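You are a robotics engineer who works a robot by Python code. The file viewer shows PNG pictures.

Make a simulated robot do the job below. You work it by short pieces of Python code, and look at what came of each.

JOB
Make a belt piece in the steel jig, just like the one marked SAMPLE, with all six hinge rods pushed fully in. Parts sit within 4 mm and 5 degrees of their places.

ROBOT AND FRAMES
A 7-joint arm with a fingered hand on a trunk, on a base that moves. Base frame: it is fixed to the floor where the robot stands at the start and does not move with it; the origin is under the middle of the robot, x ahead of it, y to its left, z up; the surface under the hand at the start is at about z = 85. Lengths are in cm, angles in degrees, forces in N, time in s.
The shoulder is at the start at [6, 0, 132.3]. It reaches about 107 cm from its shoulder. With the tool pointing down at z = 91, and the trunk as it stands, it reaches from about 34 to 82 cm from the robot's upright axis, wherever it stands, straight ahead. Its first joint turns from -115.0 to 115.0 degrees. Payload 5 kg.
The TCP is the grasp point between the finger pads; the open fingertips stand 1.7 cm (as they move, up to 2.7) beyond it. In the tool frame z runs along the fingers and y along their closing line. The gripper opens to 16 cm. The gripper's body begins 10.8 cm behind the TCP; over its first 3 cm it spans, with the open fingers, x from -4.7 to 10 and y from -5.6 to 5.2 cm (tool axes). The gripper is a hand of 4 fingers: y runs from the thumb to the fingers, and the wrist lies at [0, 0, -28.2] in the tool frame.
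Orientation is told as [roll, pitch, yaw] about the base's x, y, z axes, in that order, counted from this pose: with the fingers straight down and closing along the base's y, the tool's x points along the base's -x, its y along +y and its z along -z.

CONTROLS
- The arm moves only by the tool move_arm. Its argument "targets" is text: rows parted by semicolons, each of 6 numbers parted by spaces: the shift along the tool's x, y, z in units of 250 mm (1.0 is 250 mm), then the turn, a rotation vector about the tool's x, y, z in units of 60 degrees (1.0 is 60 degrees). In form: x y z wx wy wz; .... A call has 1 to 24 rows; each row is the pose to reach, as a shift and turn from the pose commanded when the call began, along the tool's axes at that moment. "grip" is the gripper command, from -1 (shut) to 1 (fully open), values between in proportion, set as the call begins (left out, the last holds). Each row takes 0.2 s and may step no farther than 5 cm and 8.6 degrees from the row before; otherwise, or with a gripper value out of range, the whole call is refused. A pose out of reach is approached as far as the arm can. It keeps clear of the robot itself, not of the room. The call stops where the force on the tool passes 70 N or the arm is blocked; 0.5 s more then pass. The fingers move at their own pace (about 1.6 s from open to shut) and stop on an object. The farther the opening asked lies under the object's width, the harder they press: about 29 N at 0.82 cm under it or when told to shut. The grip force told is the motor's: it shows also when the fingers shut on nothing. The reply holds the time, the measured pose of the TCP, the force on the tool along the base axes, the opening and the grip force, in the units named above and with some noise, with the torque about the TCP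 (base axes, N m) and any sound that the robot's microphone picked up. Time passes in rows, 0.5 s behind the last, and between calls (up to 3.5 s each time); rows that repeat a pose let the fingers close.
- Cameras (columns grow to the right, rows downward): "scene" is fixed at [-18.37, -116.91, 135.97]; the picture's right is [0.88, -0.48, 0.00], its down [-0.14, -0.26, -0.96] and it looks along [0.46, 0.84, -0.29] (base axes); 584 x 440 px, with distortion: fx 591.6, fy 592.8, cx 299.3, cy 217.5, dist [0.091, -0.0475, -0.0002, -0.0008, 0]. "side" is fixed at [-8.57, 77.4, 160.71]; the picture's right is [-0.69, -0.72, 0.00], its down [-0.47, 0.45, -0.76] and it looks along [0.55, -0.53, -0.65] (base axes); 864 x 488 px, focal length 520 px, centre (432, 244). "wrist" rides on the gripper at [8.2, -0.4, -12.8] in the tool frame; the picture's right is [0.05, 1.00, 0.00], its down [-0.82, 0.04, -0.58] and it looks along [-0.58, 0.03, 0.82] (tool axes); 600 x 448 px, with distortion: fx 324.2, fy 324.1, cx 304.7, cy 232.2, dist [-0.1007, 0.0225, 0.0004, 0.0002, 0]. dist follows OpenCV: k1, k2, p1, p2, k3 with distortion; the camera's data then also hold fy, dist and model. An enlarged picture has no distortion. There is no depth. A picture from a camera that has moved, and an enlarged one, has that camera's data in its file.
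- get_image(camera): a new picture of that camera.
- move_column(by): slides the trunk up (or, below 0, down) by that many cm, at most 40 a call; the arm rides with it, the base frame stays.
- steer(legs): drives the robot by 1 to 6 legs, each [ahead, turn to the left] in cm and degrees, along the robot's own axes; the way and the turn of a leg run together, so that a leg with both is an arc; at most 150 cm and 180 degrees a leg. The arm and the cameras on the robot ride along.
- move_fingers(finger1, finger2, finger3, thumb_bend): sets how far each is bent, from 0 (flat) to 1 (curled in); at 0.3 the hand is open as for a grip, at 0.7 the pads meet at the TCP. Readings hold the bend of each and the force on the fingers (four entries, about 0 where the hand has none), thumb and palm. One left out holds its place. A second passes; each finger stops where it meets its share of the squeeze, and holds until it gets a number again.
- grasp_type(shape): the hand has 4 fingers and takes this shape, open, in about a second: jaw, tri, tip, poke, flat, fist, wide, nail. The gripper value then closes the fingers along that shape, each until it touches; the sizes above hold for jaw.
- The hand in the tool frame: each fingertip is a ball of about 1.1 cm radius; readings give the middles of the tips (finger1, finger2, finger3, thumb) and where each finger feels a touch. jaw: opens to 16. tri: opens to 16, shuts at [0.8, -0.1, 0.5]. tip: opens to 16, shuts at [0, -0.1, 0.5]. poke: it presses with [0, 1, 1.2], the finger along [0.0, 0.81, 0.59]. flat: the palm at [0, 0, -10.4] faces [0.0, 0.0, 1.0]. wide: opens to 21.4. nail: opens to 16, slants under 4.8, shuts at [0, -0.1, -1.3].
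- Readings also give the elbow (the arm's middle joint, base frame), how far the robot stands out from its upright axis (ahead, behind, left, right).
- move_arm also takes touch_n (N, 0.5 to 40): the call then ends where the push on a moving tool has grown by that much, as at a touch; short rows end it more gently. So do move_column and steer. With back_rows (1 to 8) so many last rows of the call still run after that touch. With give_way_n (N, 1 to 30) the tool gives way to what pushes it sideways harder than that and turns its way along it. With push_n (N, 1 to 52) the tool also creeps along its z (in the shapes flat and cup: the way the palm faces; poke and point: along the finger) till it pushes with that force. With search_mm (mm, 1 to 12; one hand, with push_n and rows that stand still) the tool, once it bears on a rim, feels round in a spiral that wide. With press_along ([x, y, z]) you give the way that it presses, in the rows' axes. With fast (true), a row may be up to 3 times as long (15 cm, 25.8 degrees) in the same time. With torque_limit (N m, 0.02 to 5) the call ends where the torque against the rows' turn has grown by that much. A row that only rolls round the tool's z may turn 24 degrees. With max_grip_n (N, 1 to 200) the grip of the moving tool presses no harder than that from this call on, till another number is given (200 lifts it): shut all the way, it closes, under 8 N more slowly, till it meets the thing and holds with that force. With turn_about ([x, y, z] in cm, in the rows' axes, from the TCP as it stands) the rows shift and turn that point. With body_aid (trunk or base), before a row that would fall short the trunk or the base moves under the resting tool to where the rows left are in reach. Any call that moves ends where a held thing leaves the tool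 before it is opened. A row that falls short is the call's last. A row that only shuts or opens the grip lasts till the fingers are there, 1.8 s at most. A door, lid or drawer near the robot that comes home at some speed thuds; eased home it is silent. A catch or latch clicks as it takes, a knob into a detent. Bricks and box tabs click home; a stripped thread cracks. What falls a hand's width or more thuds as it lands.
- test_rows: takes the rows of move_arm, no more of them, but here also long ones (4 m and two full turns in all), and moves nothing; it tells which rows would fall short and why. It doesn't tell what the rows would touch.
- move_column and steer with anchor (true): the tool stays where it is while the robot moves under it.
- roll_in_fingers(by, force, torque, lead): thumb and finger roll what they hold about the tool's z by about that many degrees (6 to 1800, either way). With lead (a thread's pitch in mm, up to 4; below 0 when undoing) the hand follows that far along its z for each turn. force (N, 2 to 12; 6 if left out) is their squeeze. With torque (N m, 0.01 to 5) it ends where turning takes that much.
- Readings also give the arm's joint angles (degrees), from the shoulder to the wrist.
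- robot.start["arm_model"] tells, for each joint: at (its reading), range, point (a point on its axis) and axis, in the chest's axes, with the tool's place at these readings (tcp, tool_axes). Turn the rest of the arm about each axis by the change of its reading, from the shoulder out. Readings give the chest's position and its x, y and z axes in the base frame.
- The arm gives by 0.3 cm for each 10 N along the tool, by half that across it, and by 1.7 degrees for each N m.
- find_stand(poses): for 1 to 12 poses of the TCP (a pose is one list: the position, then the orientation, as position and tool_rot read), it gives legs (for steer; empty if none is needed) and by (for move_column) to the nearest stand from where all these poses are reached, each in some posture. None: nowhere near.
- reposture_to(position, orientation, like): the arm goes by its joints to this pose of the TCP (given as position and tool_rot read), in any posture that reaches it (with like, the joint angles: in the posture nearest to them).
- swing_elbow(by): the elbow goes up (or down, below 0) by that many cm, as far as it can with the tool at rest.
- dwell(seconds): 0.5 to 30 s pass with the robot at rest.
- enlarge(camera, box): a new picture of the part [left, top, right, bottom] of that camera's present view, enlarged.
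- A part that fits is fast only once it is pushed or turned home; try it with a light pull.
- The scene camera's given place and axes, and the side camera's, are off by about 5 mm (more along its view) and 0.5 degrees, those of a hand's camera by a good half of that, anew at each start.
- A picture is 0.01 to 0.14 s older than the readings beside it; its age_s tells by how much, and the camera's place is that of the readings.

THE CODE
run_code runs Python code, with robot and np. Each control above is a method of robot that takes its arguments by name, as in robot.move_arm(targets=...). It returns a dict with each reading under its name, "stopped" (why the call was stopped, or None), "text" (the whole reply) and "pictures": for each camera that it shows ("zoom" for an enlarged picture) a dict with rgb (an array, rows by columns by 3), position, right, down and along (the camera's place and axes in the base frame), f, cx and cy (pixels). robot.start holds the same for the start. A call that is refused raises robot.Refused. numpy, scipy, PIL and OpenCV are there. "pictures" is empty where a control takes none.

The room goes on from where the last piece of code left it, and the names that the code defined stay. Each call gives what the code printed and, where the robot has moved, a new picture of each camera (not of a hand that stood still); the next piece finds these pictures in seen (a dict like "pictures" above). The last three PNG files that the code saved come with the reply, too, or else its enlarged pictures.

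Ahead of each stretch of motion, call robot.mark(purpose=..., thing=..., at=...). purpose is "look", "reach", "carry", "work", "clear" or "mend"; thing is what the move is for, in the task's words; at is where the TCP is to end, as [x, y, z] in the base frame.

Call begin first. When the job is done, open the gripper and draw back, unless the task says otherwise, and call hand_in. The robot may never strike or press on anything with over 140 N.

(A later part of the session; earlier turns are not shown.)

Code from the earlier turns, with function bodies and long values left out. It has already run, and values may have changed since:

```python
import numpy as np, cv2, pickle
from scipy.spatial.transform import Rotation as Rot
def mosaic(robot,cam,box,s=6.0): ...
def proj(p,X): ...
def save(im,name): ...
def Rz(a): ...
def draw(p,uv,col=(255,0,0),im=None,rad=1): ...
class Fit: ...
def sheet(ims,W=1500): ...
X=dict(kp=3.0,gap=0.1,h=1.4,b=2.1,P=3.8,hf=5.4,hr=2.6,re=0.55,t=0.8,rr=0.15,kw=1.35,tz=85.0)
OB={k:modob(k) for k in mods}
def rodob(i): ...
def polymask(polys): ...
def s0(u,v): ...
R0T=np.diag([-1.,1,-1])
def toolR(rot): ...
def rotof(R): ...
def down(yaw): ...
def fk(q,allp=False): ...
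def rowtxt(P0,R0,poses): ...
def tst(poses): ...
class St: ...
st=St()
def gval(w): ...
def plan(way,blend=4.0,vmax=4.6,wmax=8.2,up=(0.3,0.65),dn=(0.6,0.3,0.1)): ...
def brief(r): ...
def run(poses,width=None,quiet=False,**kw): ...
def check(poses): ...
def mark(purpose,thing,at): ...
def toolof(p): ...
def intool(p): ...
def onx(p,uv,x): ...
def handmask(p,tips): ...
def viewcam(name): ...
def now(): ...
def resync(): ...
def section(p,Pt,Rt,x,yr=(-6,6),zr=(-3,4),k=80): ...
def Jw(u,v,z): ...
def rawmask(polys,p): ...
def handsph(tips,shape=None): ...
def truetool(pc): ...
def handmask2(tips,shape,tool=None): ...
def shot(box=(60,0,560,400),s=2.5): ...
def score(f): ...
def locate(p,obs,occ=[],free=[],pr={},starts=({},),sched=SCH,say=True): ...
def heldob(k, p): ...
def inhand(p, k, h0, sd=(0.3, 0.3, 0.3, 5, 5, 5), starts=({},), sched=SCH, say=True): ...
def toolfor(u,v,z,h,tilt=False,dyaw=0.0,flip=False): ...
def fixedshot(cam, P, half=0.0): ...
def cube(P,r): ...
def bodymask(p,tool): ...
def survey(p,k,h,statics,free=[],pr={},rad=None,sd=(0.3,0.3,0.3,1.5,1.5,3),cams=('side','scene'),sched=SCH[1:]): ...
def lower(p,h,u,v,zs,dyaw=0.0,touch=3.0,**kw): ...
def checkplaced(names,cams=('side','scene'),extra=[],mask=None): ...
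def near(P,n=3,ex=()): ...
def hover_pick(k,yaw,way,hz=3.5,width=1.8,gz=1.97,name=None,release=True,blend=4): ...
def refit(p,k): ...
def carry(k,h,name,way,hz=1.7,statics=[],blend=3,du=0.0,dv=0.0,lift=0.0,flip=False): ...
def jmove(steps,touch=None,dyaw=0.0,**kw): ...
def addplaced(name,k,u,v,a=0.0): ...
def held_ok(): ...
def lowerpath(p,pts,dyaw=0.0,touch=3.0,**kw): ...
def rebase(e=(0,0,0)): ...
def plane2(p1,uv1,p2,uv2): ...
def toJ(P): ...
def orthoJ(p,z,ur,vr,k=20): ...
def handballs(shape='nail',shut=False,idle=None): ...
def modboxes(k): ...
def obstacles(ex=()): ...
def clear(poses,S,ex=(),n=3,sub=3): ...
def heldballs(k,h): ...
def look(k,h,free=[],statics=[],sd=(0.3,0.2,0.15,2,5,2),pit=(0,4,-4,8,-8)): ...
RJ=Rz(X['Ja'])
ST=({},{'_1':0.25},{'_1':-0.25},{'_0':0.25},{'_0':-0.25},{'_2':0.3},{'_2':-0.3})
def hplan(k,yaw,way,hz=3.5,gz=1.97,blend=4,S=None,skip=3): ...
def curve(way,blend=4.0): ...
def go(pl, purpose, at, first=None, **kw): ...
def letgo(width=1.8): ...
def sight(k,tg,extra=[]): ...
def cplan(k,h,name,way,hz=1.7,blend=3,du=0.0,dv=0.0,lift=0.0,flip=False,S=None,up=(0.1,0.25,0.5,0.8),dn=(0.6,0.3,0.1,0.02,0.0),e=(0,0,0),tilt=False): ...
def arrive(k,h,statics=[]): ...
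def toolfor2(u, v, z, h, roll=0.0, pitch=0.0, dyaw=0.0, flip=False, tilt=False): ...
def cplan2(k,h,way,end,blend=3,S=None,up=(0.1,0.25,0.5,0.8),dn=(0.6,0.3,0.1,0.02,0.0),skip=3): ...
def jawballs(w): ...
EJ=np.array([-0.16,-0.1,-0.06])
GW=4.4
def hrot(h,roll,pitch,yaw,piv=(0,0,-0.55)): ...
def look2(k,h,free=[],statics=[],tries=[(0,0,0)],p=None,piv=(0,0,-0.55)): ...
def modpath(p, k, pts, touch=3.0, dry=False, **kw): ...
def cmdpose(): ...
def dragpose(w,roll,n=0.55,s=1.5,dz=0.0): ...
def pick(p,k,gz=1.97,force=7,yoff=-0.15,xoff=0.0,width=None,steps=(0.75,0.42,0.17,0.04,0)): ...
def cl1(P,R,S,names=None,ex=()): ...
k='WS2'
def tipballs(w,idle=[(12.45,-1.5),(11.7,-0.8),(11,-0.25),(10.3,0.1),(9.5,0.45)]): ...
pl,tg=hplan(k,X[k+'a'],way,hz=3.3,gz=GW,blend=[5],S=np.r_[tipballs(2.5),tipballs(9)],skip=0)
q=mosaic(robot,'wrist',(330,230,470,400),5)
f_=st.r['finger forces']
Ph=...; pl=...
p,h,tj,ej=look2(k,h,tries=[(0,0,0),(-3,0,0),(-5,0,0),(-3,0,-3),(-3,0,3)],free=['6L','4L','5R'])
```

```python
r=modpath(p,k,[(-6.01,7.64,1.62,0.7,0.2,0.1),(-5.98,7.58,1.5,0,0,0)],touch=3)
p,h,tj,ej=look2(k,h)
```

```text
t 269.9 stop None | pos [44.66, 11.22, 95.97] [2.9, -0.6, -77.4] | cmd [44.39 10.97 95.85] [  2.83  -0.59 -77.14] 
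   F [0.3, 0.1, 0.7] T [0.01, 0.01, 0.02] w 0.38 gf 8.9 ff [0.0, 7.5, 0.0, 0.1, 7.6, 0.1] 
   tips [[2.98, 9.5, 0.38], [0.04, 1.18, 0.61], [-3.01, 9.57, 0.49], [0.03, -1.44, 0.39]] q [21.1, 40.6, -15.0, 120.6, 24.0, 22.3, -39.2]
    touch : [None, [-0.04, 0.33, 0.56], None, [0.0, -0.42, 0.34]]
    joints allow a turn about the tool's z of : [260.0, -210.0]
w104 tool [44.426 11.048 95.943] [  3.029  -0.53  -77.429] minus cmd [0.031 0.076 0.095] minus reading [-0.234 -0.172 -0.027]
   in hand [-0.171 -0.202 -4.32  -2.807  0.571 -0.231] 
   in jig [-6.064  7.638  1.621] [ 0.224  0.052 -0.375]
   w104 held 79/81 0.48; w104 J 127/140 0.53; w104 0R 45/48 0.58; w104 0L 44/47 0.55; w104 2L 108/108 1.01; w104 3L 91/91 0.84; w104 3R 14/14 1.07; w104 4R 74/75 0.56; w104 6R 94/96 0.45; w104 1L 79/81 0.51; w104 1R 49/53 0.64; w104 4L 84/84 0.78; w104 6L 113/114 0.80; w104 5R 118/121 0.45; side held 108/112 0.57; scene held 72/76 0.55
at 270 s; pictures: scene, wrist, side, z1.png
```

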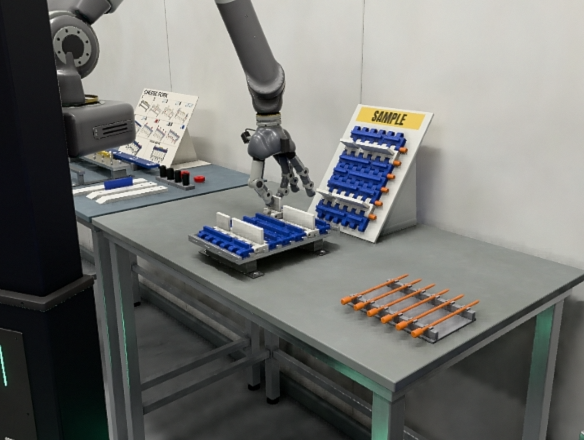

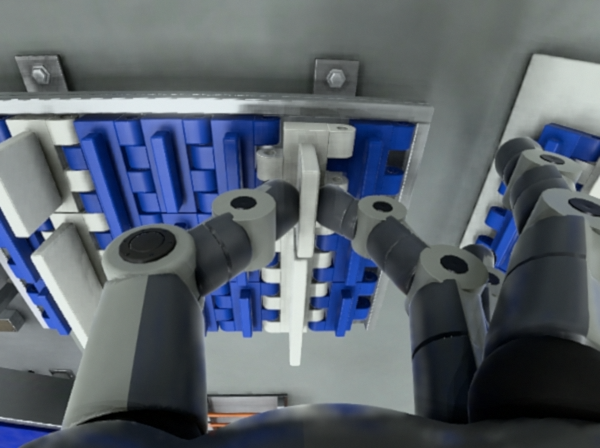

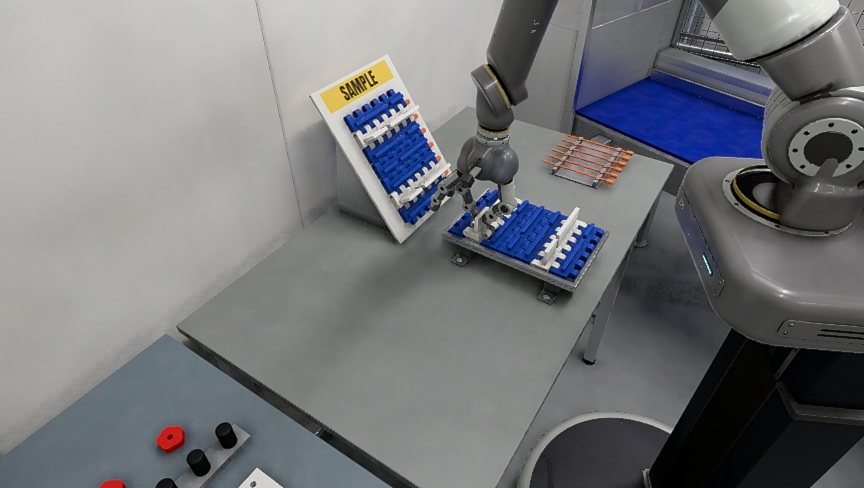

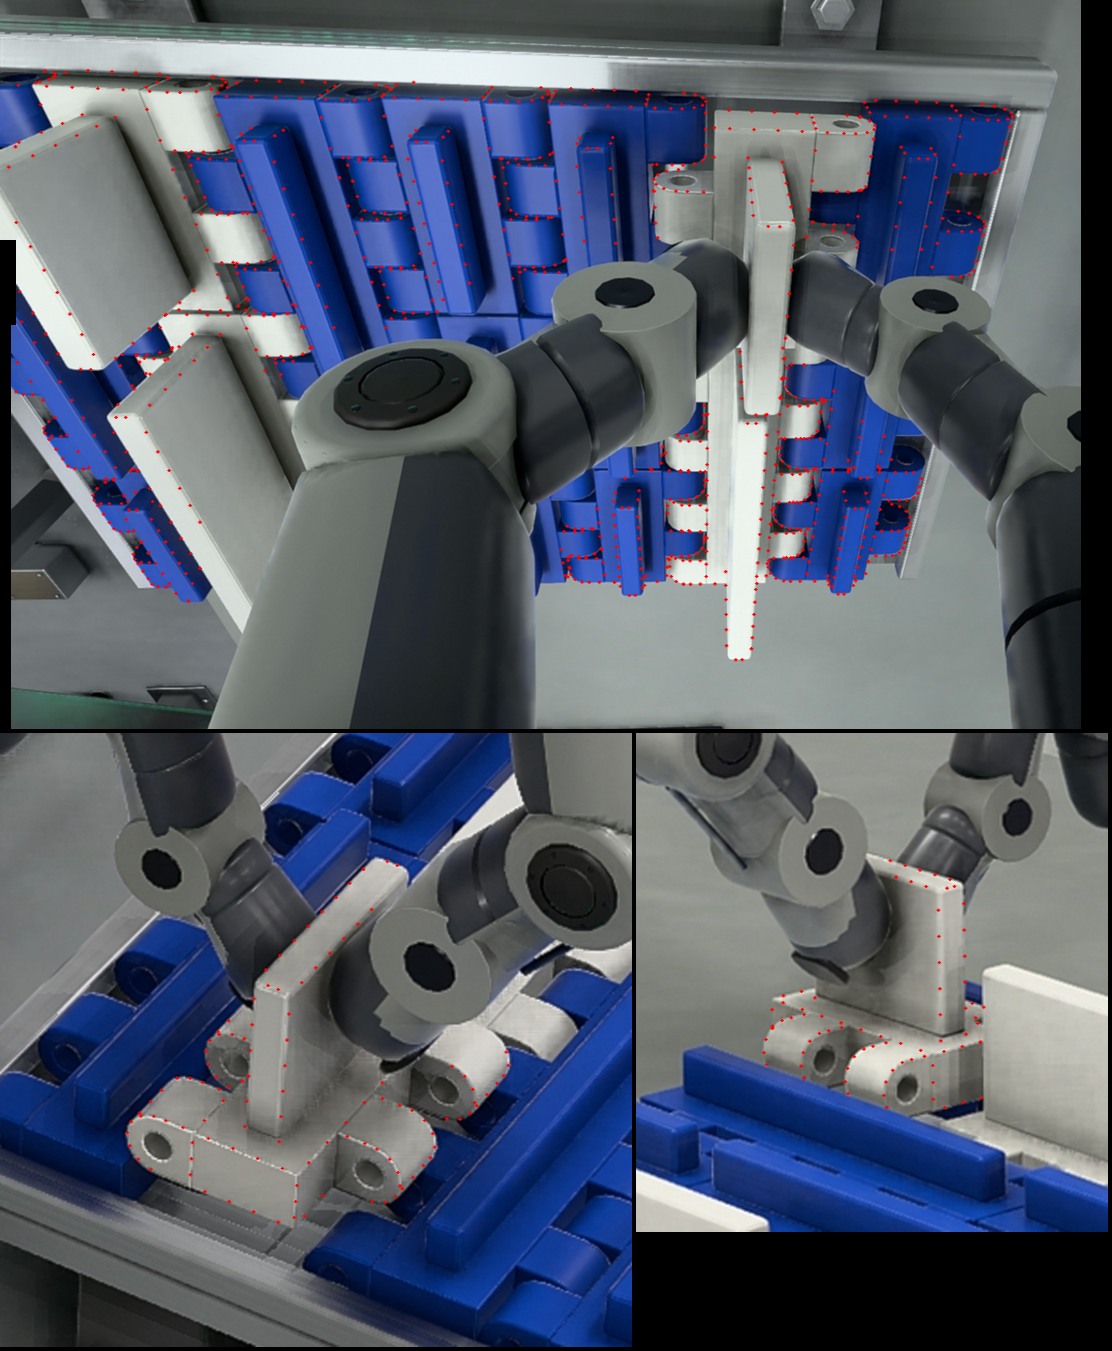

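```python
r=modpath(p,k,[(-6.01,7.6,1.45,0.1,0,-0.1),(-5.98,7.59,1.2),(-5.93,7.58,0.95),(-5.94,7.58,0.6),(-5.97,7.58,0.28),(-5.98,7.58,0.08)],touch=3)
p,h,tj,ej=look2(k,h,tries=[(0,0,0),(0,4,0),(0,-4,0),(3,0,0),(-3,0,0)],free=['6L','4L','5R'])
```

```text
t 271.9 stop stopped in row 6: the force on the tool changed by as much as was asked; the commanded pose now lies on the row's line, as far along as the tool got | pos [44.54, 11.07, 94.51] [2.8, -0.7, -76.9] | cmd [44.54 11.07 94.51] [  2.8  -0.7 -76.9] 
   F [0.0, -0.1, 1.4] T [-0.01, 0.02, -0.01] w 0.39 gf 9.5 ff [0.0, 8.0, 0.1, 0.0, 8.3, 0.1] 
   tips [[2.98, 9.5, 0.38], [0.04, 1.18, 0.61], [-3.01, 9.57, 0.49], [0.03, -1.44, 0.39]] q [22.6, 42.5, -13.3, 120.2, 25.1, 20.1, -39.8]
    touch : [None, [0.01, 0.34, 0.59], None, [0.0, -0.4, 0.46]]
    joints allow a turn about the tool's z of : [260.0, -210.0]
    stopped in row 6 : the force on the tool changed by as much as was asked; the commanded pose now lies on the row's line, as far along as the tool got
w105 tool [44.286 11.033 94.399] [  2.926  -0.529 -76.897] minus cmd [-0.254 -0.037 -0.111] minus reading [-0.254 -0.037 -0.111]
   in hand [-0.178 -0.188 -4.317 -2.656  0.433  0.008] 
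   in jig [-6.087  7.502  0.08 ] [ 0.27  -0.097  0.387]
   w105 held 68/69 0.66; w105 J 124/132 0.58; w105 0R 47/48 0.52; w105 0L 26/27 0.51; w105 2L 99/99 1.11; w105 3L 78/78 0.91; w105 3R 10/11 0.46; w105 4R 72/72 0.61; w105 6R 102/102 0.43; w105 1L 61/61 0.46; w105 1R 50/55 0.67; w105 4L 84/84 0.60; w105 6L 123/123 0.67; w105 5R 116/121 0.56; side held 68/72 0.51; side 4L 110/110 0.38; side 6L 104/105 0.49; side 5R 19/19 0.31; scene held 42/45 0.41; scene 4L 74/75 0.42; scene 6L 3/3 1.14; scene 5R 103/110 0.59
    6L du 0.006 dv 0.062 yaw 0.03
    4L du 0.003 dv -0.099 yaw -0.06
    5R du 0.136 dv -0.052 yaw -0.03
at 272 s; pictures: scene, wrist, side
```

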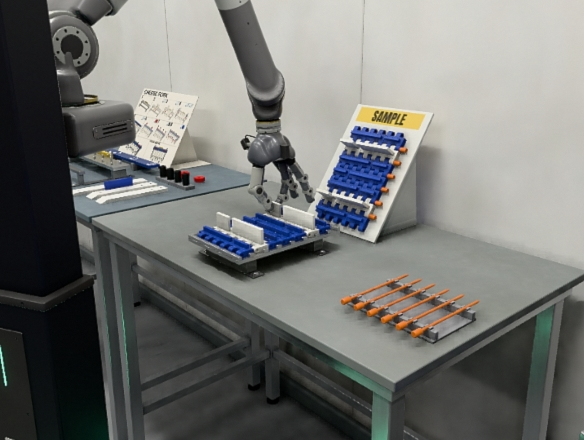

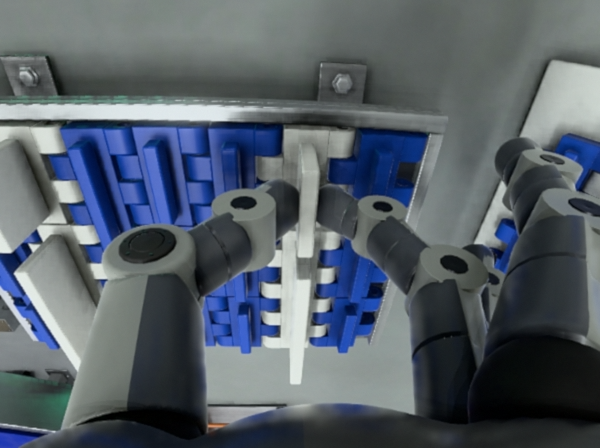

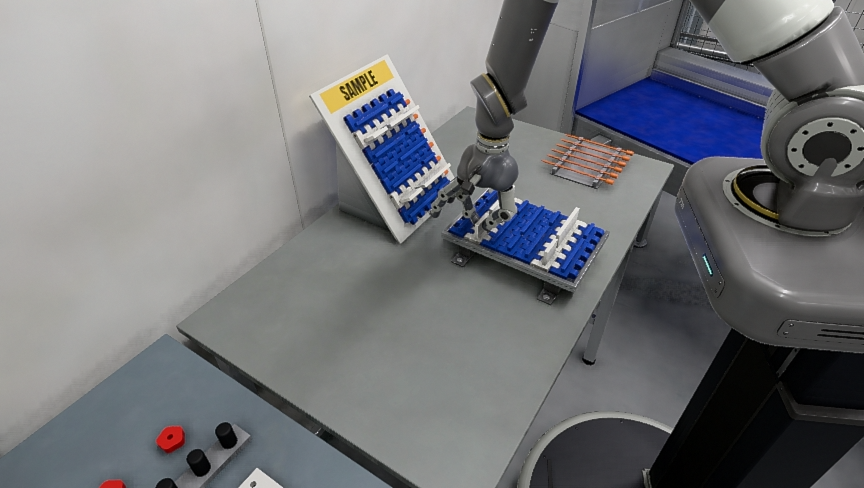

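```python
addplaced('5L','WS2',tj[0],tj[1],ej[2])
print({q:round(X[q],3) for q in ('hl','hd','rl','rd','tl','Rz')})
for i in range(6): print(i,np.round(toJ(np.array([X['R%dx'%i],X['R%dy'%i],X['Rz']])),2),round(X['R%da'%i]-X['Ja'],2))
src='''
onrack=globals().get('onrack',[0,1,2,3,4,5]); inbelt=globals().get('inbelt',{})
if 'obstacles0' not in globals(): obstacles0=obstacles
def obstacles(ex=()):
    O=[o for o in obstacles0(ex) if o[0]!='rack']; RJ=Rz(X['Ja'])
    j0=toJ(np.array([X['R0x'],X['R0y'],X['Rz']])); j5=toJ(np.array([X['R5x'],X['R5y'],X['Rz']])); c=(j0+j5)/2; hw=(j5[0]-j0[0])/2+2.0
    def jb(nm,c,h): O.append((nm,Jw(*c),RJ,np.array(h,float)))
    jb('rack plate',(c[0],c[1]+7.7,-4.8),(hw+0.7,6.9,0.2))
    for d in (2.1,13.3):
        jb('rack bar',(c[0],c[1]+d,c[2]-1.2),(hw,0.5,0.98))
        for i in range(6): jb('rack post',(j0[0]+(j5[0]-j0[0])*i/5,c[1]+d,c[2]),(0.7,0.5,0.3))
    for i in onrack:
        if 'R%d'%i in ex: continue
        j=toJ(np.array([X['R%dx'%i],X['R%dy'%i],X['Rz']])); jb('R%d'%i,j+[0,8.9,0],(0.21,8.9,0.21)); jb('R%d'%i,j+[0,-0.9,0],(0.5,0.9,0.5))
    for j in inbelt: jb('head',(9.85,(j-2.5)*3.8,0.72),(0.9,0.5,0.5))
    return O
def rodballs(h):
    R=Rot.from_euler('xyz',h[3:],degrees=True).as_matrix()
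    return np.array([np.r_[R0T@(np.array(h[:3])+R@[s,0,0]),0.55 if s<0 else 0.23] for s in np.r_[-1.3,-0.5,np.linspace(0.5,17.6,18)]])
PIN=np.array([0.2,-0.08,0.5]); DG=4.3; ROLL=6.0
def rodgrasp(i,off=0.0,dz=0.0):
    a=X['R%da'%i]; R=Rz(a-180)@Rot.from_euler('x',ROLL,degrees=True).as_matrix()@R0T
    c=np.array([X['R%dx'%i],X['R%dy'%i],X['Rz']+dz])+Rz(a)@[DG,off,0]
    return c-R@PIN,R
'''
open('lib17.py','w').write(src); exec(src)
Pg,Rg=rodgrasp(0,0.1); print(Pg,rotof(Rg))
clear([(Pg+[0,0,4],Rg),(Pg,Rg)],tipballs(1.5,idle=[(12.45,-1.5),(11.7,-0.8),(11,-0.25)]),(),n=7,sub=16)
clear([(Pg,Rg),(Pg,Rg)],tipballs(0.3),('R0',),n=5)
```

```text
{'hl': np.float64(1.805), 'hd': np.float64(1.138), 'rl': np.float64(17.809), 'rd': np.float64(0.473), 'tl': 1.2, 'Rz': np.float64(87.269)}
0 [33.8  -6.79 -2.73] 90.06
1 [37.1  -6.79 -2.73] 90.03
2 [40.4  -6.79 -2.73] 90.02
3 [43.71 -6.79 -2.73] 90.01
4 [47.01 -6.79 -2.73] 90.0
5 [50.32 -6.79 -2.73] 90.0
[ 43.128 -29.901  87.775] [   6.       0.    -167.199]
   clearance: R1 -0.32 (row 1.0, at [ 0.   2.7 -0. ]); rack bar 0.20 (row 1.0, at [ 0.  -2.   0.6]); rack plate 0.28 (row 1.0, at [ 0.  -2.   0.6]); rack post 0.46 (row 1.0, at [0.  2.3 0.4]); R0 0.54 (row 0.9, at [0.  1.8 0.8]); table 0.62 (row 1.0, at [ 0.  -2.   0.6]); R3 0.74 (row 1.0, at [ 3.  11.  -0.2])
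   clearance: R3 -0.21 (row 0.0, at [-3.   9.5  0.4]); rack post -0.20 (row 0.0, at [-3.   9.5  0.4]); R1 0.17 (row 0.0, at [ 0.   2.5 -0.5]); rack bar 0.20 (row 0.0, at [ 0.  -1.4  0.4]); rack plate 0.49 (row 0.0, at [ 0.  -1.4  0.4])
at 272 s; pictures: none, as the robot has not moved
```

```python
a=robot.get_image(camera='scene')['pictures']['scene']; b=robot.get_image(camera='side')['pictures']['side']; w=robot.get_image(camera='wrist')['pictures']['wrist']
save(sheet([a['rgb'],b['rgb'],w['rgb']],1500),'z1.png')
pts=np.array([Jw(u,v,z) for u in (31,53) for v in (-9,12) for z in (-4.9,-2)])
q1=fixedshot('scene',pts); q2=fixedshot('side',pts)
save(q1['rgb'],'z2.png'); save(q2['rgb'],'z3.png'); print(q1['rgb'].shape,q2['rgb'].shape)
brief(st.r); print(toJ(st.P))
```

```text
(578, 1041, 3) (488, 864, 3)
t 271.9 stop stopped in row 6: the force on the tool changed by as much as was asked; the commanded pose now lies on the row's line, as far along as the tool got | pos [44.54, 11.07, 94.51] [2.8, -0.7, -76.9] | cmd [44.54 11.07 94.51] [  2.8  -0.7 -76.9] 
   F [0.0, -0.1, 1.4] T [-0.01, 0.02, -0.01] w 0.39 gf 9.5 ff [0.0, 8.0, 0.1, 0.0, 8.3, 0.1] 
   tips [[2.98, 9.5, 0.38], [0.04, 1.18, 0.61], [-3.01, 9.57, 0.49], [0.03, -1.44, 0.39]] q [22.6, 42.5, -13.3, 120.2, 25.1, 20.1, -39.8]
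    touch : [None, [0.01, 0.34, 0.59], None, [0.0, -0.4, 0.46]]
    joints allow a turn about the tool's z of : [260.0, -210.0]
    stopped in row 6 : the force on the tool changed by as much as was asked; the commanded pose now lies on the row's line, as far along as the tool got
[-5.929  7.727  4.513]
at 272 s; pictures: z1.png, z2.png, z3.png
```

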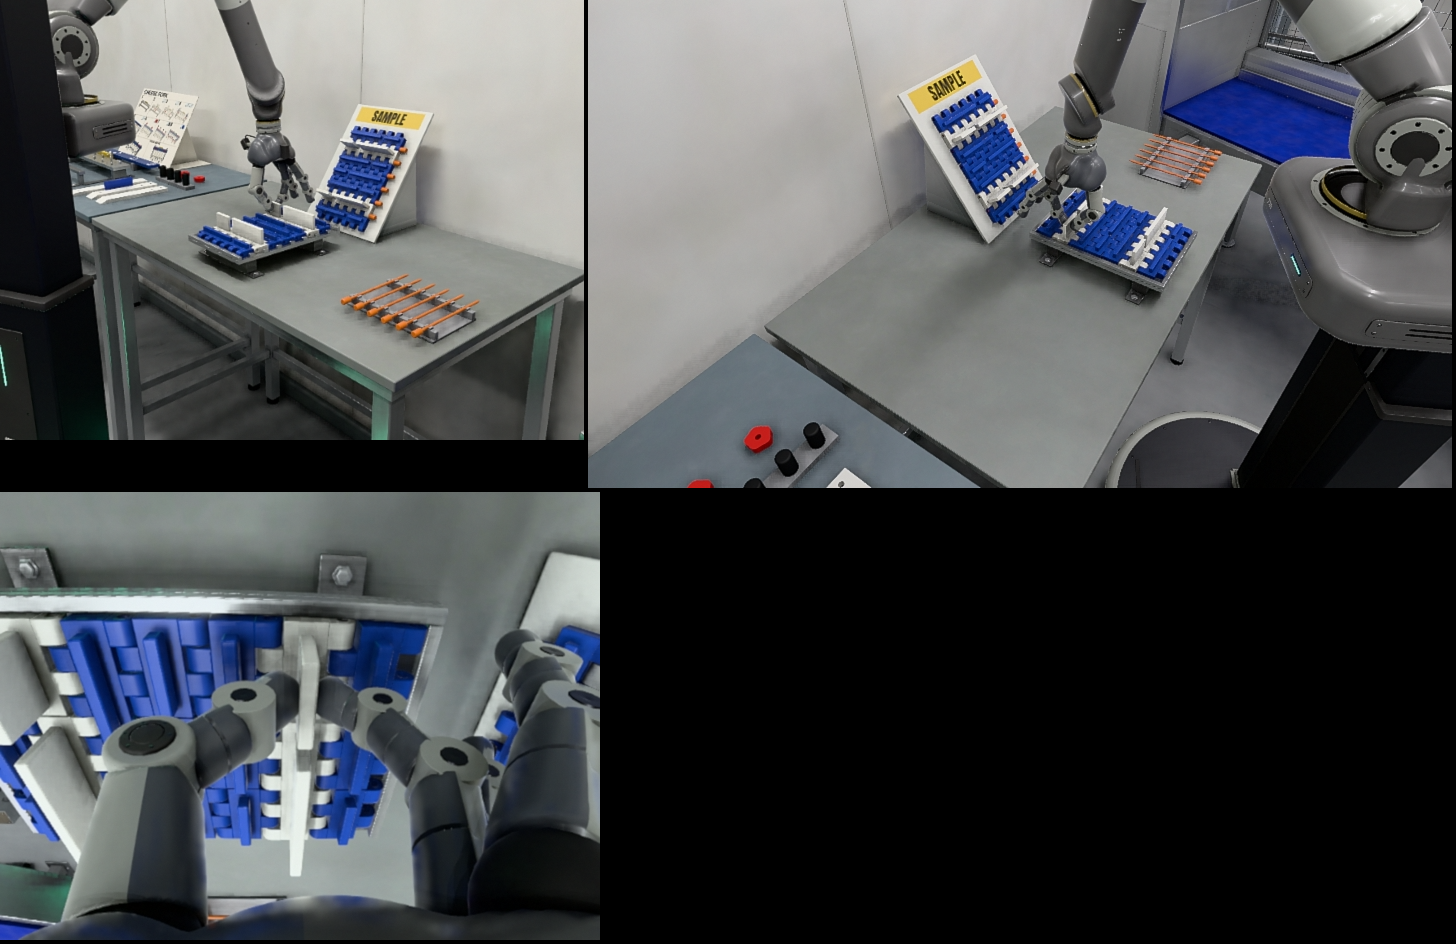

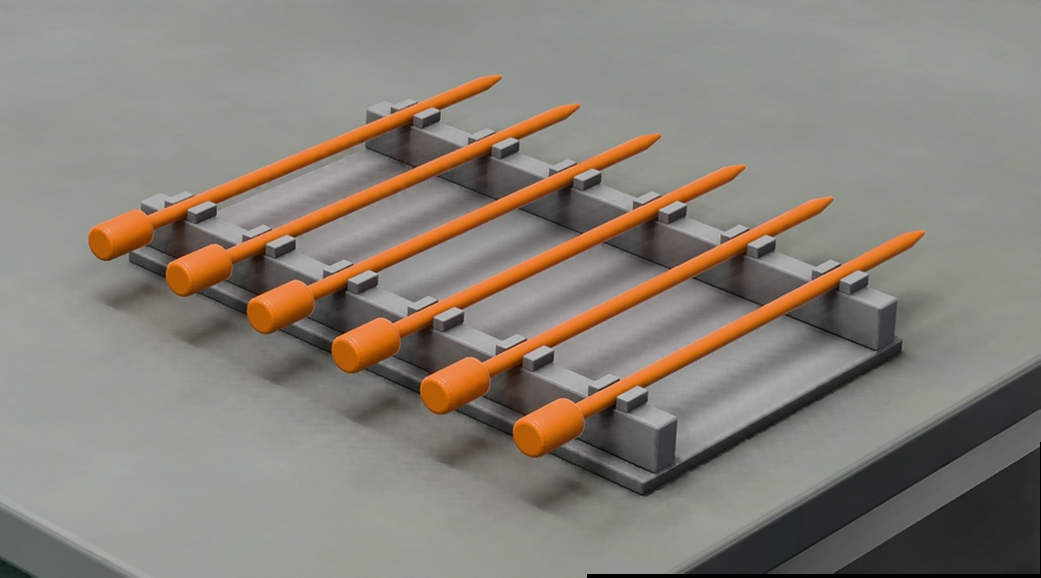

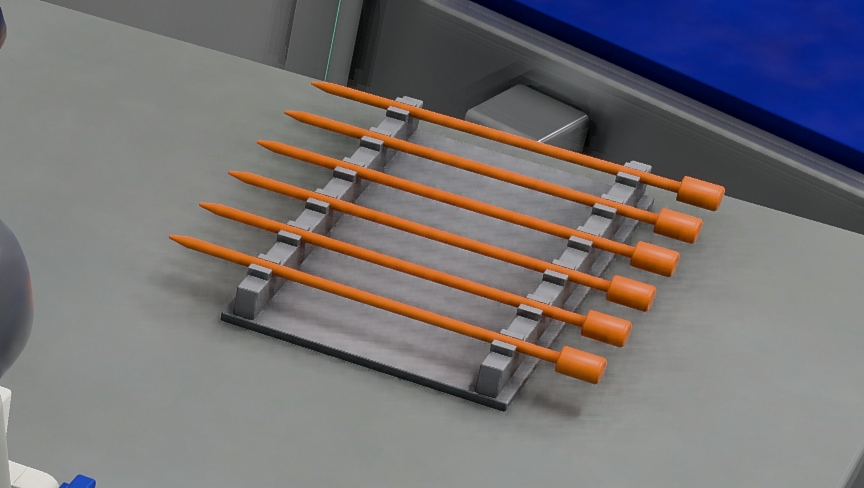

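```python
for ROLL in (10,14,18,22):
  for w in (1.0,1.2):
    DG=4.6
    P,R=rodgrasp(0,0.0); print(ROLL,w,np.round(rotof(R),1),end=' ')
    clear([(P+[0,0,2.2],R),(P,R)],tipballs(w),('R0',),n=4,sub=4)
# tips seen at various openings in this shape
for L in st.log[-40:]:
    r=L['r']
    if r['shape']=='tip': print(r['time_s'],r['gripper_width'],r['grip_force'],r['fingertips'][1],r['fingertips'][3],r['fingertips'][0])
```

```text
10 1.0 [  10.     0.  -167.2]    clearance: R1 -0.05 (row 1.0, at [ 0.   2.4 -0. ]); rack plate 0.25 (row 1.0, at [ 0.  -1.8  0.5]); rack post 0.33 (row 1.0, at [-3.   9.5  0.4]); R3 0.43 (row 1.0, at [-3.   9.5  0.4])
10 1.2 [  10.     0.  -167.2]    clearance: R1 -0.11 (row 1.0, at [ 0.   2.5 -0. ]); rack plate 0.21 (row 1.0, at [ 0.  -1.9  0.6]); rack post 0.33 (row 1.0, at [-3.   9.5  0.4]); R3 0.43 (row 1.0, at [-3.   9.5  0.4])
14 1.0 [  14.     0.  -167.2]    clearance: R1 0.09 (row 1.0, at [0.  2.  0.3]); rack plate 0.13 (row 1.0, at [ 0.  -1.8  0.5]); table 0.47 (row 1.0, at [ 0.  -1.8  0.5]); rack bar 0.50 (row 1.0, at [ 0.  -1.8  0.5])
14 1.2 [  14.     0.  -167.2]    clearance: R1 0.00 (row 1.0, at [0.  2.1 0.4]); rack plate 0.08 (row 1.0, at [ 0.  -1.9  0.6]); table 0.42 (row 1.0, at [ 0.  -1.9  0.6]); rack bar 0.50 (row 1.0, at [ 0.  -1.9  0.6])
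18 1.0 [  18.     0.  -167.2]    clearance: rack plate 0.02 (row 1.0, at [ 0.  -1.8  0.5]); R1 0.20 (row 1.0, at [0.  2.  0.3]); table 0.36 (row 1.0, at [ 0.  -1.8  0.5]); rack bar 0.50 (row 1.0, at [ 0.  -1.8  0.5])
18 1.2 [  18.     0.  -167.2]    clearance: rack plate -0.04 (row 1.0, at [ 0.  -1.9  0.6]); R1 0.11 (row 1.0, at [0.  2.1 0.4]); table 0.30 (row 1.0, at [ 0.  -1.9  0.6]); rack bar 0.50 (row 1.0, at [ 0.  -1.9  0.6])
22 1.0 [  22.     0.  -167.2]    clearance: rack plate -0.10 (row 1.0, at [ 0.  -1.8  0.5]); table 0.24 (row 1.0, at [ 0.  -1.8  0.5]); R1 0.31 (row 1.0, at [0.  2.  0.3]); rack bar 0.50 (row 1.0, at [ 0.  -1.8  0.5])
22 1.2 [  22.     0.  -167.2]    clearance: rack plate -0.16 (row 1.0, at [ 0.  -1.9  0.6]); table 0.18 (row 1.0, at [ 0.  -1.9  0.6]); R1 0.24 (row 1.0, at [0.  2.1 0.4]); rack bar 0.50 (row 1.0, at [ 0.  -1.9  0.6])
262.0 2.52 0.0 [0.02, 2.25, 0.65] [0.05, -2.61, 0.45] [3.01, 12.46, -1.42]
263.6 2.57 0.1 [0.01, 2.23, 0.53] [0.05, -2.61, 0.45] [3.01, 12.46, -1.42]
265.3 0.43 9.4 [0.04, 1.18, 0.61] [0.03, -1.44, 0.39] [3.05, 11.12, -0.52]
269.1 0.38 9.2 [0.04, 1.18, 0.61] [0.03, -1.44, 0.39] [2.98, 9.5, 0.38]
269.9 0.38 8.9 [0.04, 1.18, 0.61] [0.03, -1.44, 0.39] [2.98, 9.5, 0.38]
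271.9 0.39 9.5 [0.04, 1.18, 0.61] [0.03, -1.44, 0.39] [2.98, 9.5, 0.38]
at 272 s; pictures: none, as the robot has not moved
```

```python
ROLL=13.0; DG=4.6
rebase(EJ); print(toJ(st.P))
Pg,Rg=rodgrasp(0); HZ=2.2
mid=Rot.from_euler('z',-12,degrees=True).as_matrix()@st.R
pl=plan([(st.P+[0,0,6.0],st.R),(Jw(24,0.5,9.0),Rz(8)@Rg),(Pg+[0,0,HZ+3.0],Rg),(Pg+[0,0,HZ],Rg)],blend=[2.5,7,2.5],up=(0.15,0.35,0.6,0.8),dn=(0.6,0.3,0.1,0.02,0.0))
for P,R in pl: print(np.round(toJ(P),1),np.round(rotof(R),1))
clear(pl,tipballs(1.9,idle=[(12.45,-1.5)]),(),n=6); clear(pl[3:],tipballs(1.9,idle=[(12.45,-1.5)]),(),n=6); check(pl[:24])
```

```text
[-5.867  7.549  4.453]
[-5.9  7.5  5.1] [  2.8  -0.7 -76.9]
[-5.9  7.5  6.7] [  2.8  -0.7 -76.9]
[-5.6  7.5  9.4] [  2.9  -0.8 -77.8]
[-3.2  6.9 10.3] [  3.6  -1.2 -84.1]
[-0.3  6.2 10.2] [  4.6  -1.7 -92.2]
[ 2.6  5.5 10. ] [   5.6   -2.1 -100.3]
[5.6 4.9 9.9] [   6.7   -2.2 -108.4]
[8.5 4.2 9.8] [   7.8   -2.3 -116.5]
[11.4  3.5  9.6] [   8.9   -2.2 -124.6]
[14.4  2.8  9.5] [  10.    -1.9 -132.7]
[17.3  2.1  9.3] [  11.    -1.5 -140.8]
[20.4  1.3  9. ] [  11.9   -0.9 -148.8]
[24.2  0.4  8.1] [  12.6   -0.3 -156.9]
[28.3 -0.8  6.3] [  13.    -0.  -162.7]
[32.  -1.9  4. ] [  13.    -0.  -165.8]
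[33.6 -2.3  1.9] [  13.    -0.  -167.1]
[33.8 -2.4  0.5] [  13.     0.  -167.2]
[33.8 -2.4  0.1] [  13.     0.  -167.2]
[33.8 -2.4 -0. ] [  13.     0.  -167.2]
[33.8 -2.4 -0. ] [  13.     0.  -167.2]
   clearance: 5L 0.47 (row 0.0, at [ 0.  -2.2  0.6]); 4L 0.95 (row 0.0, at [ 0.  -2.2  0.6]); R0 1.02 (row 18.0, at [ 0.  -2.2  0.6]); R1 1.24 (row 18.0, at [0.  2.  0.8]); rack bar 1.24 (row 18.0, at [ 0.  -2.2  0.6]); 6L 1.27 (row 0.0, at [0.  2.  0.8])
   clearance: R0 1.02 (row 15.0, at [ 0.  -2.2  0.6]); R1 1.24 (row 15.0, at [0.  2.  0.8]); rack bar 1.24 (row 15.0, at [ 0.  -2.2  0.6]); rack post 1.31 (row 15.0, at [ 0.  -2.2  0.6]); rack plate 2.15 (row 15.0, at [ 0.  -2.2  0.6]); table 2.49 (row 15.0, at [ 0.  -2.2  0.6])
20 rows: every row is in reach
at 272 s; pictures: scene, wrist, side
```

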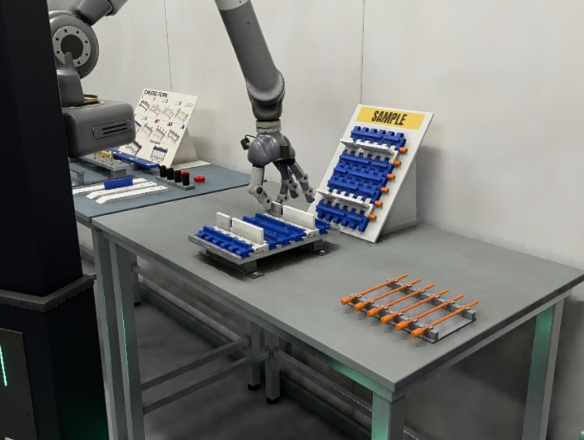

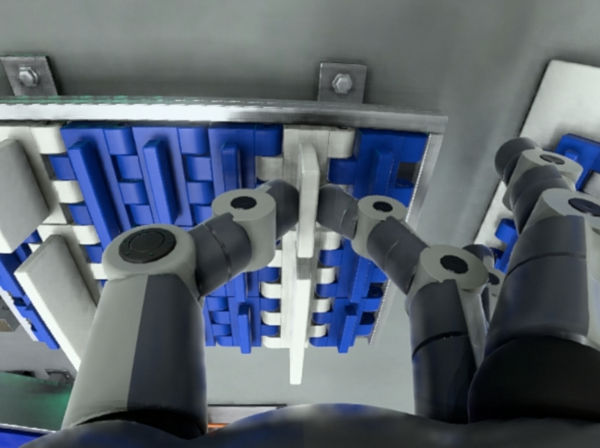

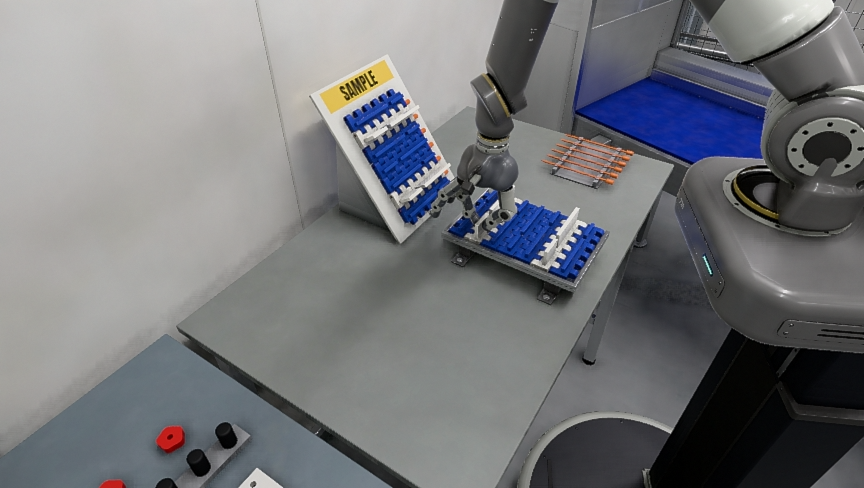

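```python
letgo(1.9); st.thing='hinge rod'
r=go(pl,'reach',Pg)
p=shot((0,0,600,400)); locate(p,[OB['R%d'%i] for i in onrack],starts=ST); save(p['fit'].show(p),'z1.png')
qs=checkplaced(['5L','5R','6L','4L'])
```

```text
t 277.6 stop None | pos [43.52, -29.68, 89.78] [12.7, 0.0, -167.3] | cmd [ 43.43 -29.87  89.97] [  13.     0.  -167.2] 
   F [0.4, 0.1, 0.6] T [0.02, -0.01, 0.01] w 1.84 gf 0.0 ff [0.1, 0.0, 0.1, 0.1, 0.0, 0.1] 
   tips [[3.02, 12.41, -1.46], [0.02, 1.97, 0.62], [-3.03, 12.41, -1.45], [-0.01, -2.12, 0.42]] q [48.6, 61.3, -33.1, 101.4, 48.8, 26.1, -5.6]
    joints allow a turn about the tool's z of : [200.0, -260.0]
w106 tool [ 43.343 -29.67   89.754] [  12.807    0.144 -167.274] | minus cmd [-0.086  0.202 -0.221] [-0.193  0.144 -0.075] | minus reading [-0.177  0.01  -0.026]
   R0 66/74 0.47; R1 52/61 0.36; R2 38/38 0.36; R3 43/45 0.26; R4 57/61 0.28; R5 50/58 0.29
  placed 5L du -0.075 dv -0.099 yaw 0.40 ['88/93 0.52', '58/60 0.64']
  placed 5R du 0.126 dv -0.051 yaw 0.03 ['104/110 0.43', '103/110 0.67']
  placed 6L du 0.010 dv 0.057 yaw -0.03 ['158/160 0.41', '5/5 0.93']
  placed 4L du 0.003 dv -0.101 yaw 0.04 ['158/162 0.32', '74/75 0.65']
at 278 s; pictures: scene, wrist, side, z1.png, z2.png
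```

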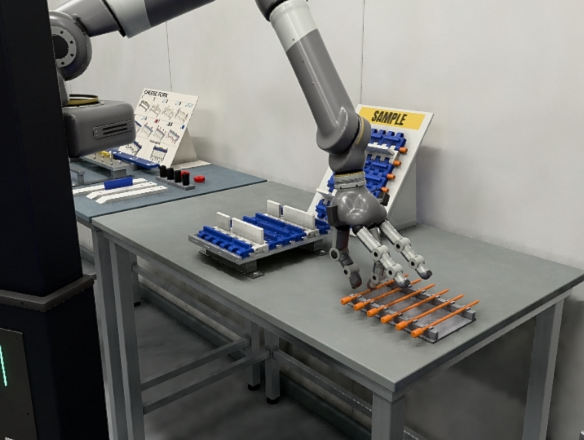

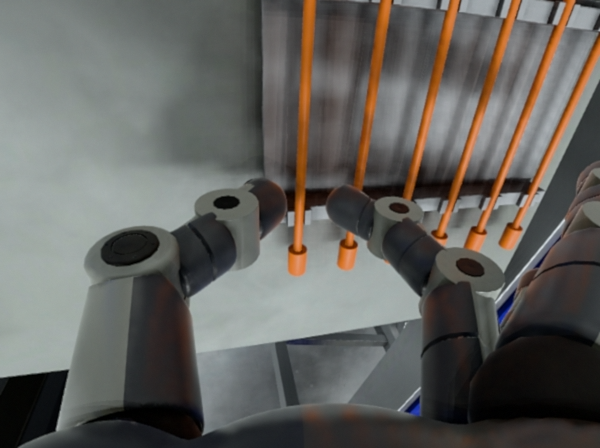

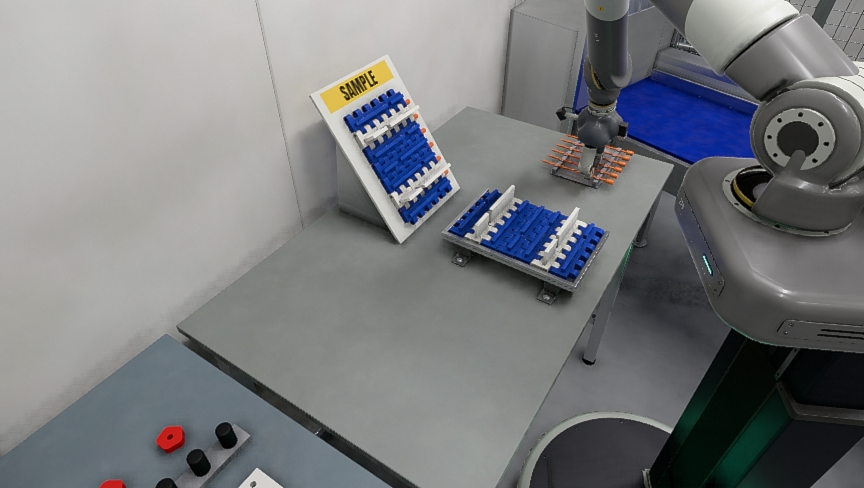

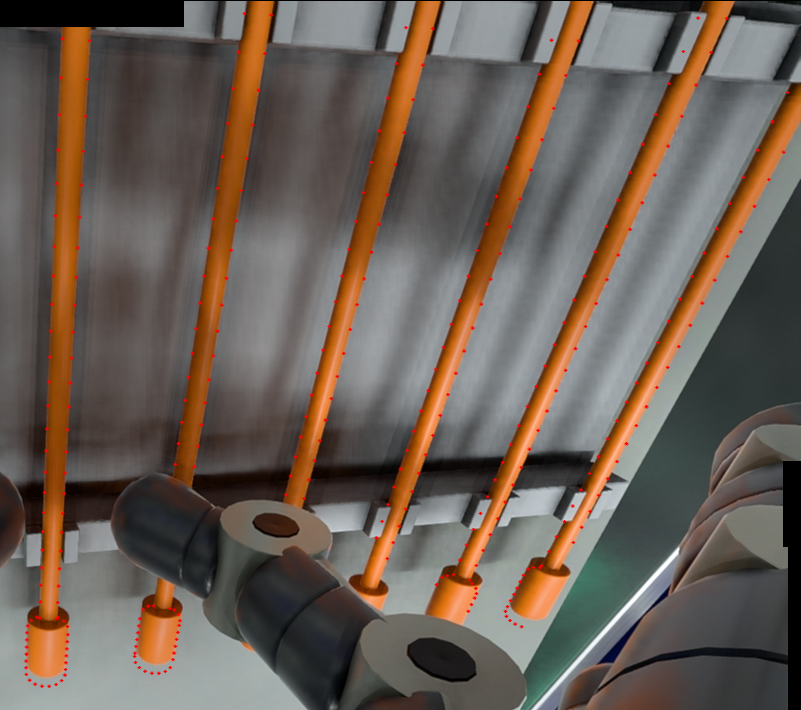

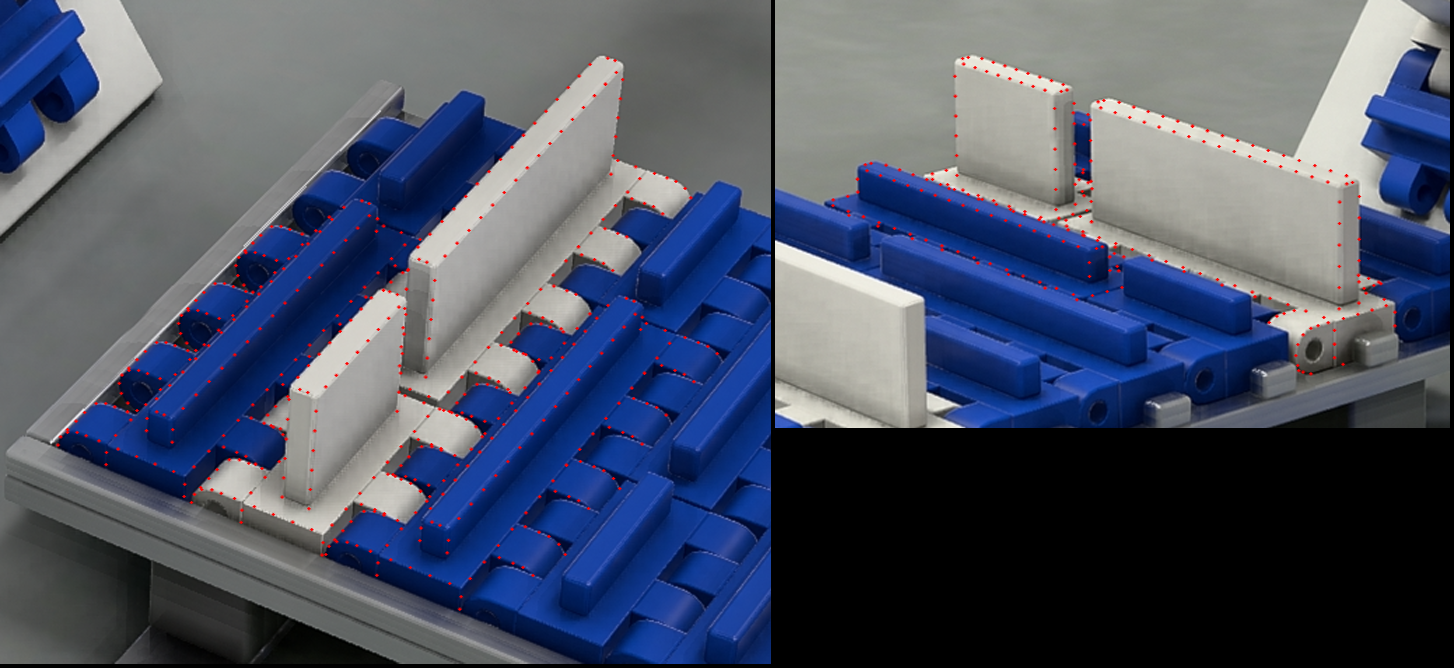

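```python
nm=p['name']
for i in range(6): X[nm+'_%d'%i]=0
pr={nm+'_%d'%i:(0,0.3 if i<3 else 0.3) for i in range(6)}
for d in (-0.6,-0.3,0,0.3,0.6):
    for i in range(6): X[nm+'_%d'%i]=0
    locate(p,[OB['R%d'%i] for i in onrack],pr=pr,starts=({'_1':d*0.82,'_2':d*0.58},)); print(d,score(p['fit']),[round(X[nm+'_%d'%i],2) for i in range(6)])
z=robot.enlarge(camera='wrist',box=[270,200,400,297])['pictures']['zoom']; z['cf']=p['cf']
im=z['rgb'].copy()
for i in range(6): X[nm+'_%d'%i]=0
pc=p['cf'](z,X); f=Fit(X)
for k in ('R0','R1'):
    w=f.world(pc,OB[k],X); im=draw(z,proj(pc,w[0][w[2]]),im=im)
save(im,'z2.png')
```

```text
w106 tool [ 43.42  -29.653  89.739] [  12.848    0.171 -167.284] | minus cmd [-0.009  0.218 -0.235] [-0.152  0.171 -0.085] | minus reading [-0.1    0.027 -0.041]
   R0 64/74 0.47; R1 49/61 0.38; R2 38/38 0.35; R3 43/46 0.22; R4 56/61 0.25; R5 51/58 0.22
-0.6 245.58143886129486 [np.float64(-0.2), np.float64(-0.0), np.float64(-0.03), np.float64(0.04), np.float64(-0.03), np.float64(0.1)]
w106 tool [ 43.413 -29.655  89.74 ] [  12.847    0.17  -167.28 ] | minus cmd [-0.016  0.217 -0.234] [-0.153  0.17  -0.081] | minus reading [-0.107  0.025 -0.04 ]
   R0 63/74 0.48; R1 52/61 0.38; R2 38/38 0.33; R3 43/46 0.22; R4 57/61 0.25; R5 51/58 0.23
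-0.3 246.8820290427559 [np.float64(-0.2), np.float64(0.0), np.float64(-0.02), np.float64(0.04), np.float64(-0.02), np.float64(0.09)]
w106 tool [ 42.986 -29.745  89.753] [  12.824    0.103 -167.338] | minus cmd [-0.443  0.126 -0.221] [-0.176  0.103 -0.14 ] | minus reading [-0.534 -0.065 -0.027]
   R0 72/72 0.39; R1 55/55 0.35; R2 36/36 0.29; R3 43/46 0.24; R4 60/63 0.27; R5 56/58 0.22
0 269.7394626574468 [np.float64(-0.22), np.float64(0.35), np.float64(0.22), np.float64(-0.04), np.float64(-0.07), np.float64(0.11)]
w106 tool [ 42.986 -29.746  89.754] [  12.82     0.104 -167.336] | minus cmd [-0.443  0.126 -0.221] [-0.18   0.104 -0.138] | minus reading [-0.534 -0.066 -0.026]
   R0 72/72 0.38; R1 56/56 0.36; R2 36/36 0.27; R3 43/46 0.23; R4 59/63 0.23; R5 56/58 0.25
0.3 270.5749074528533 [np.float64(-0.22), np.float64(0.35), np.float64(0.21), np.float64(-0.03), np.float64(-0.07), np.float64(0.11)]
w106 tool [ 42.986 -29.746  89.754] [  12.819    0.103 -167.336] | minus cmd [-0.443  0.126 -0.22 ] [-0.181  0.103 -0.138] | minus reading [-0.534 -0.066 -0.026]
   R0 72/72 0.38; R1 56/56 0.36; R2 36/36 0.27; R3 43/46 0.24; R4 60/63 0.23; R5 56/58 0.25
0.6 270.64115942640586 [np.float64(-0.22), np.float64(0.35), np.float64(0.21), np.float64(-0.04), np.float64(-0.07), np.float64(0.11)]
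at 278 s; pictures: z2.png
```

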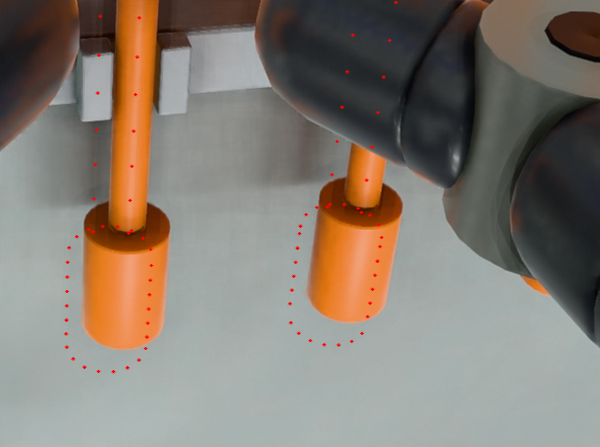

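```python
src='''
def sightrod(p=None):
    if p is None: p=shot((0,0,600,400))
    nm=p['name']; pr={nm+'_%d'%i:(0,0.3) for i in range(6)}
    for i in range(6): X[nm+'_%d'%i]=0
    locate(p,[OB['R%d'%i] for i in onrack],pr=pr,starts=[{'_0':a,'_1':d*0.82,'_2':d*0.58} for d in (0,0.35,0.7) for a in (-0.2,0.1)]); save(p['fit'].show(p),'z1.png'); return p
def lower(p,i,steps=(0.75,0.42,0.17,0.04,0),width=1.0):
    st.P,st.R=p['tool']; Pg,Rg=rodgrasp(i); d=st.P-Pg
    return run([(Pg+[d[0]*s**3,d[1]*s**3,d[2]*s],Rg) for s in steps],width=width,touch_n=4)
'''
open('/workdir/runs/start0/lib18.py','w').write(src); exec(src)
p=sightrod(p)
r=lower(p,0)
p=sightrod(); Pg,Rg=rodgrasp(0); print('error in tool axes',(p['tool'][0]-Pg)@Rg)
z=robot.enlarge(camera='wrist',box=[210,140,410,290])['pictures']['zoom']; save(z['rgb'],'z2.png')
q=fixedshot('scene',cube(Pg,4)); save(q['rgb'],'z3.png')
```

```text
w106 tool [ 42.986 -29.746  89.754] [  12.819    0.103 -167.337] | minus cmd [-0.442  0.126 -0.22 ] [-0.181  0.103 -0.138] | minus reading [-0.534 -0.066 -0.026]
   R0 72/72 0.38; R1 56/56 0.36; R2 36/36 0.27; R3 43/46 0.24; R4 60/63 0.24; R5 56/58 0.25
t 279.2 stop None | pos [43.78, -29.99, 88.0] [13.3, -0.3, -167.4] | cmd [ 43.43 -29.87  87.77] [  13.     0.  -167.2] 
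   F [0.2, 0.0, 0.5] T [-0.02, 0.0, -0.02] w 1.14 gf 0.0 ff [0.0, 0.0, 0.1, 0.0, 0.0, 0.0] 
   tips [[3.0, 12.28, -1.34], [0.01, 1.5, 0.61], [-2.94, 12.42, -1.37], [-0.01, -1.71, 0.47]] q [49.1, 63.9, -32.2, 99.4, 49.8, 24.9, -5.0]
    joints allow a turn about the tool's z of : [200.0, -260.0]
w107 tool [ 43.412 -29.897  87.929] [  13.048   -0.215 -167.346] | minus cmd [-0.017 -0.025  0.154] [ 0.048 -0.215 -0.147] | minus reading [-0.368  0.093 -0.071]
   R0 74/74 0.61; R1 61/61 0.72; R2 34/36 0.49; R3 41/44 0.32; R4 57/60 0.29; R5 13/13 0.37
error in tool axes [-0.022  0.055 -0.146]
at 279 s; pictures: scene, wrist, side, z1.png, z2.png, z3.png
```

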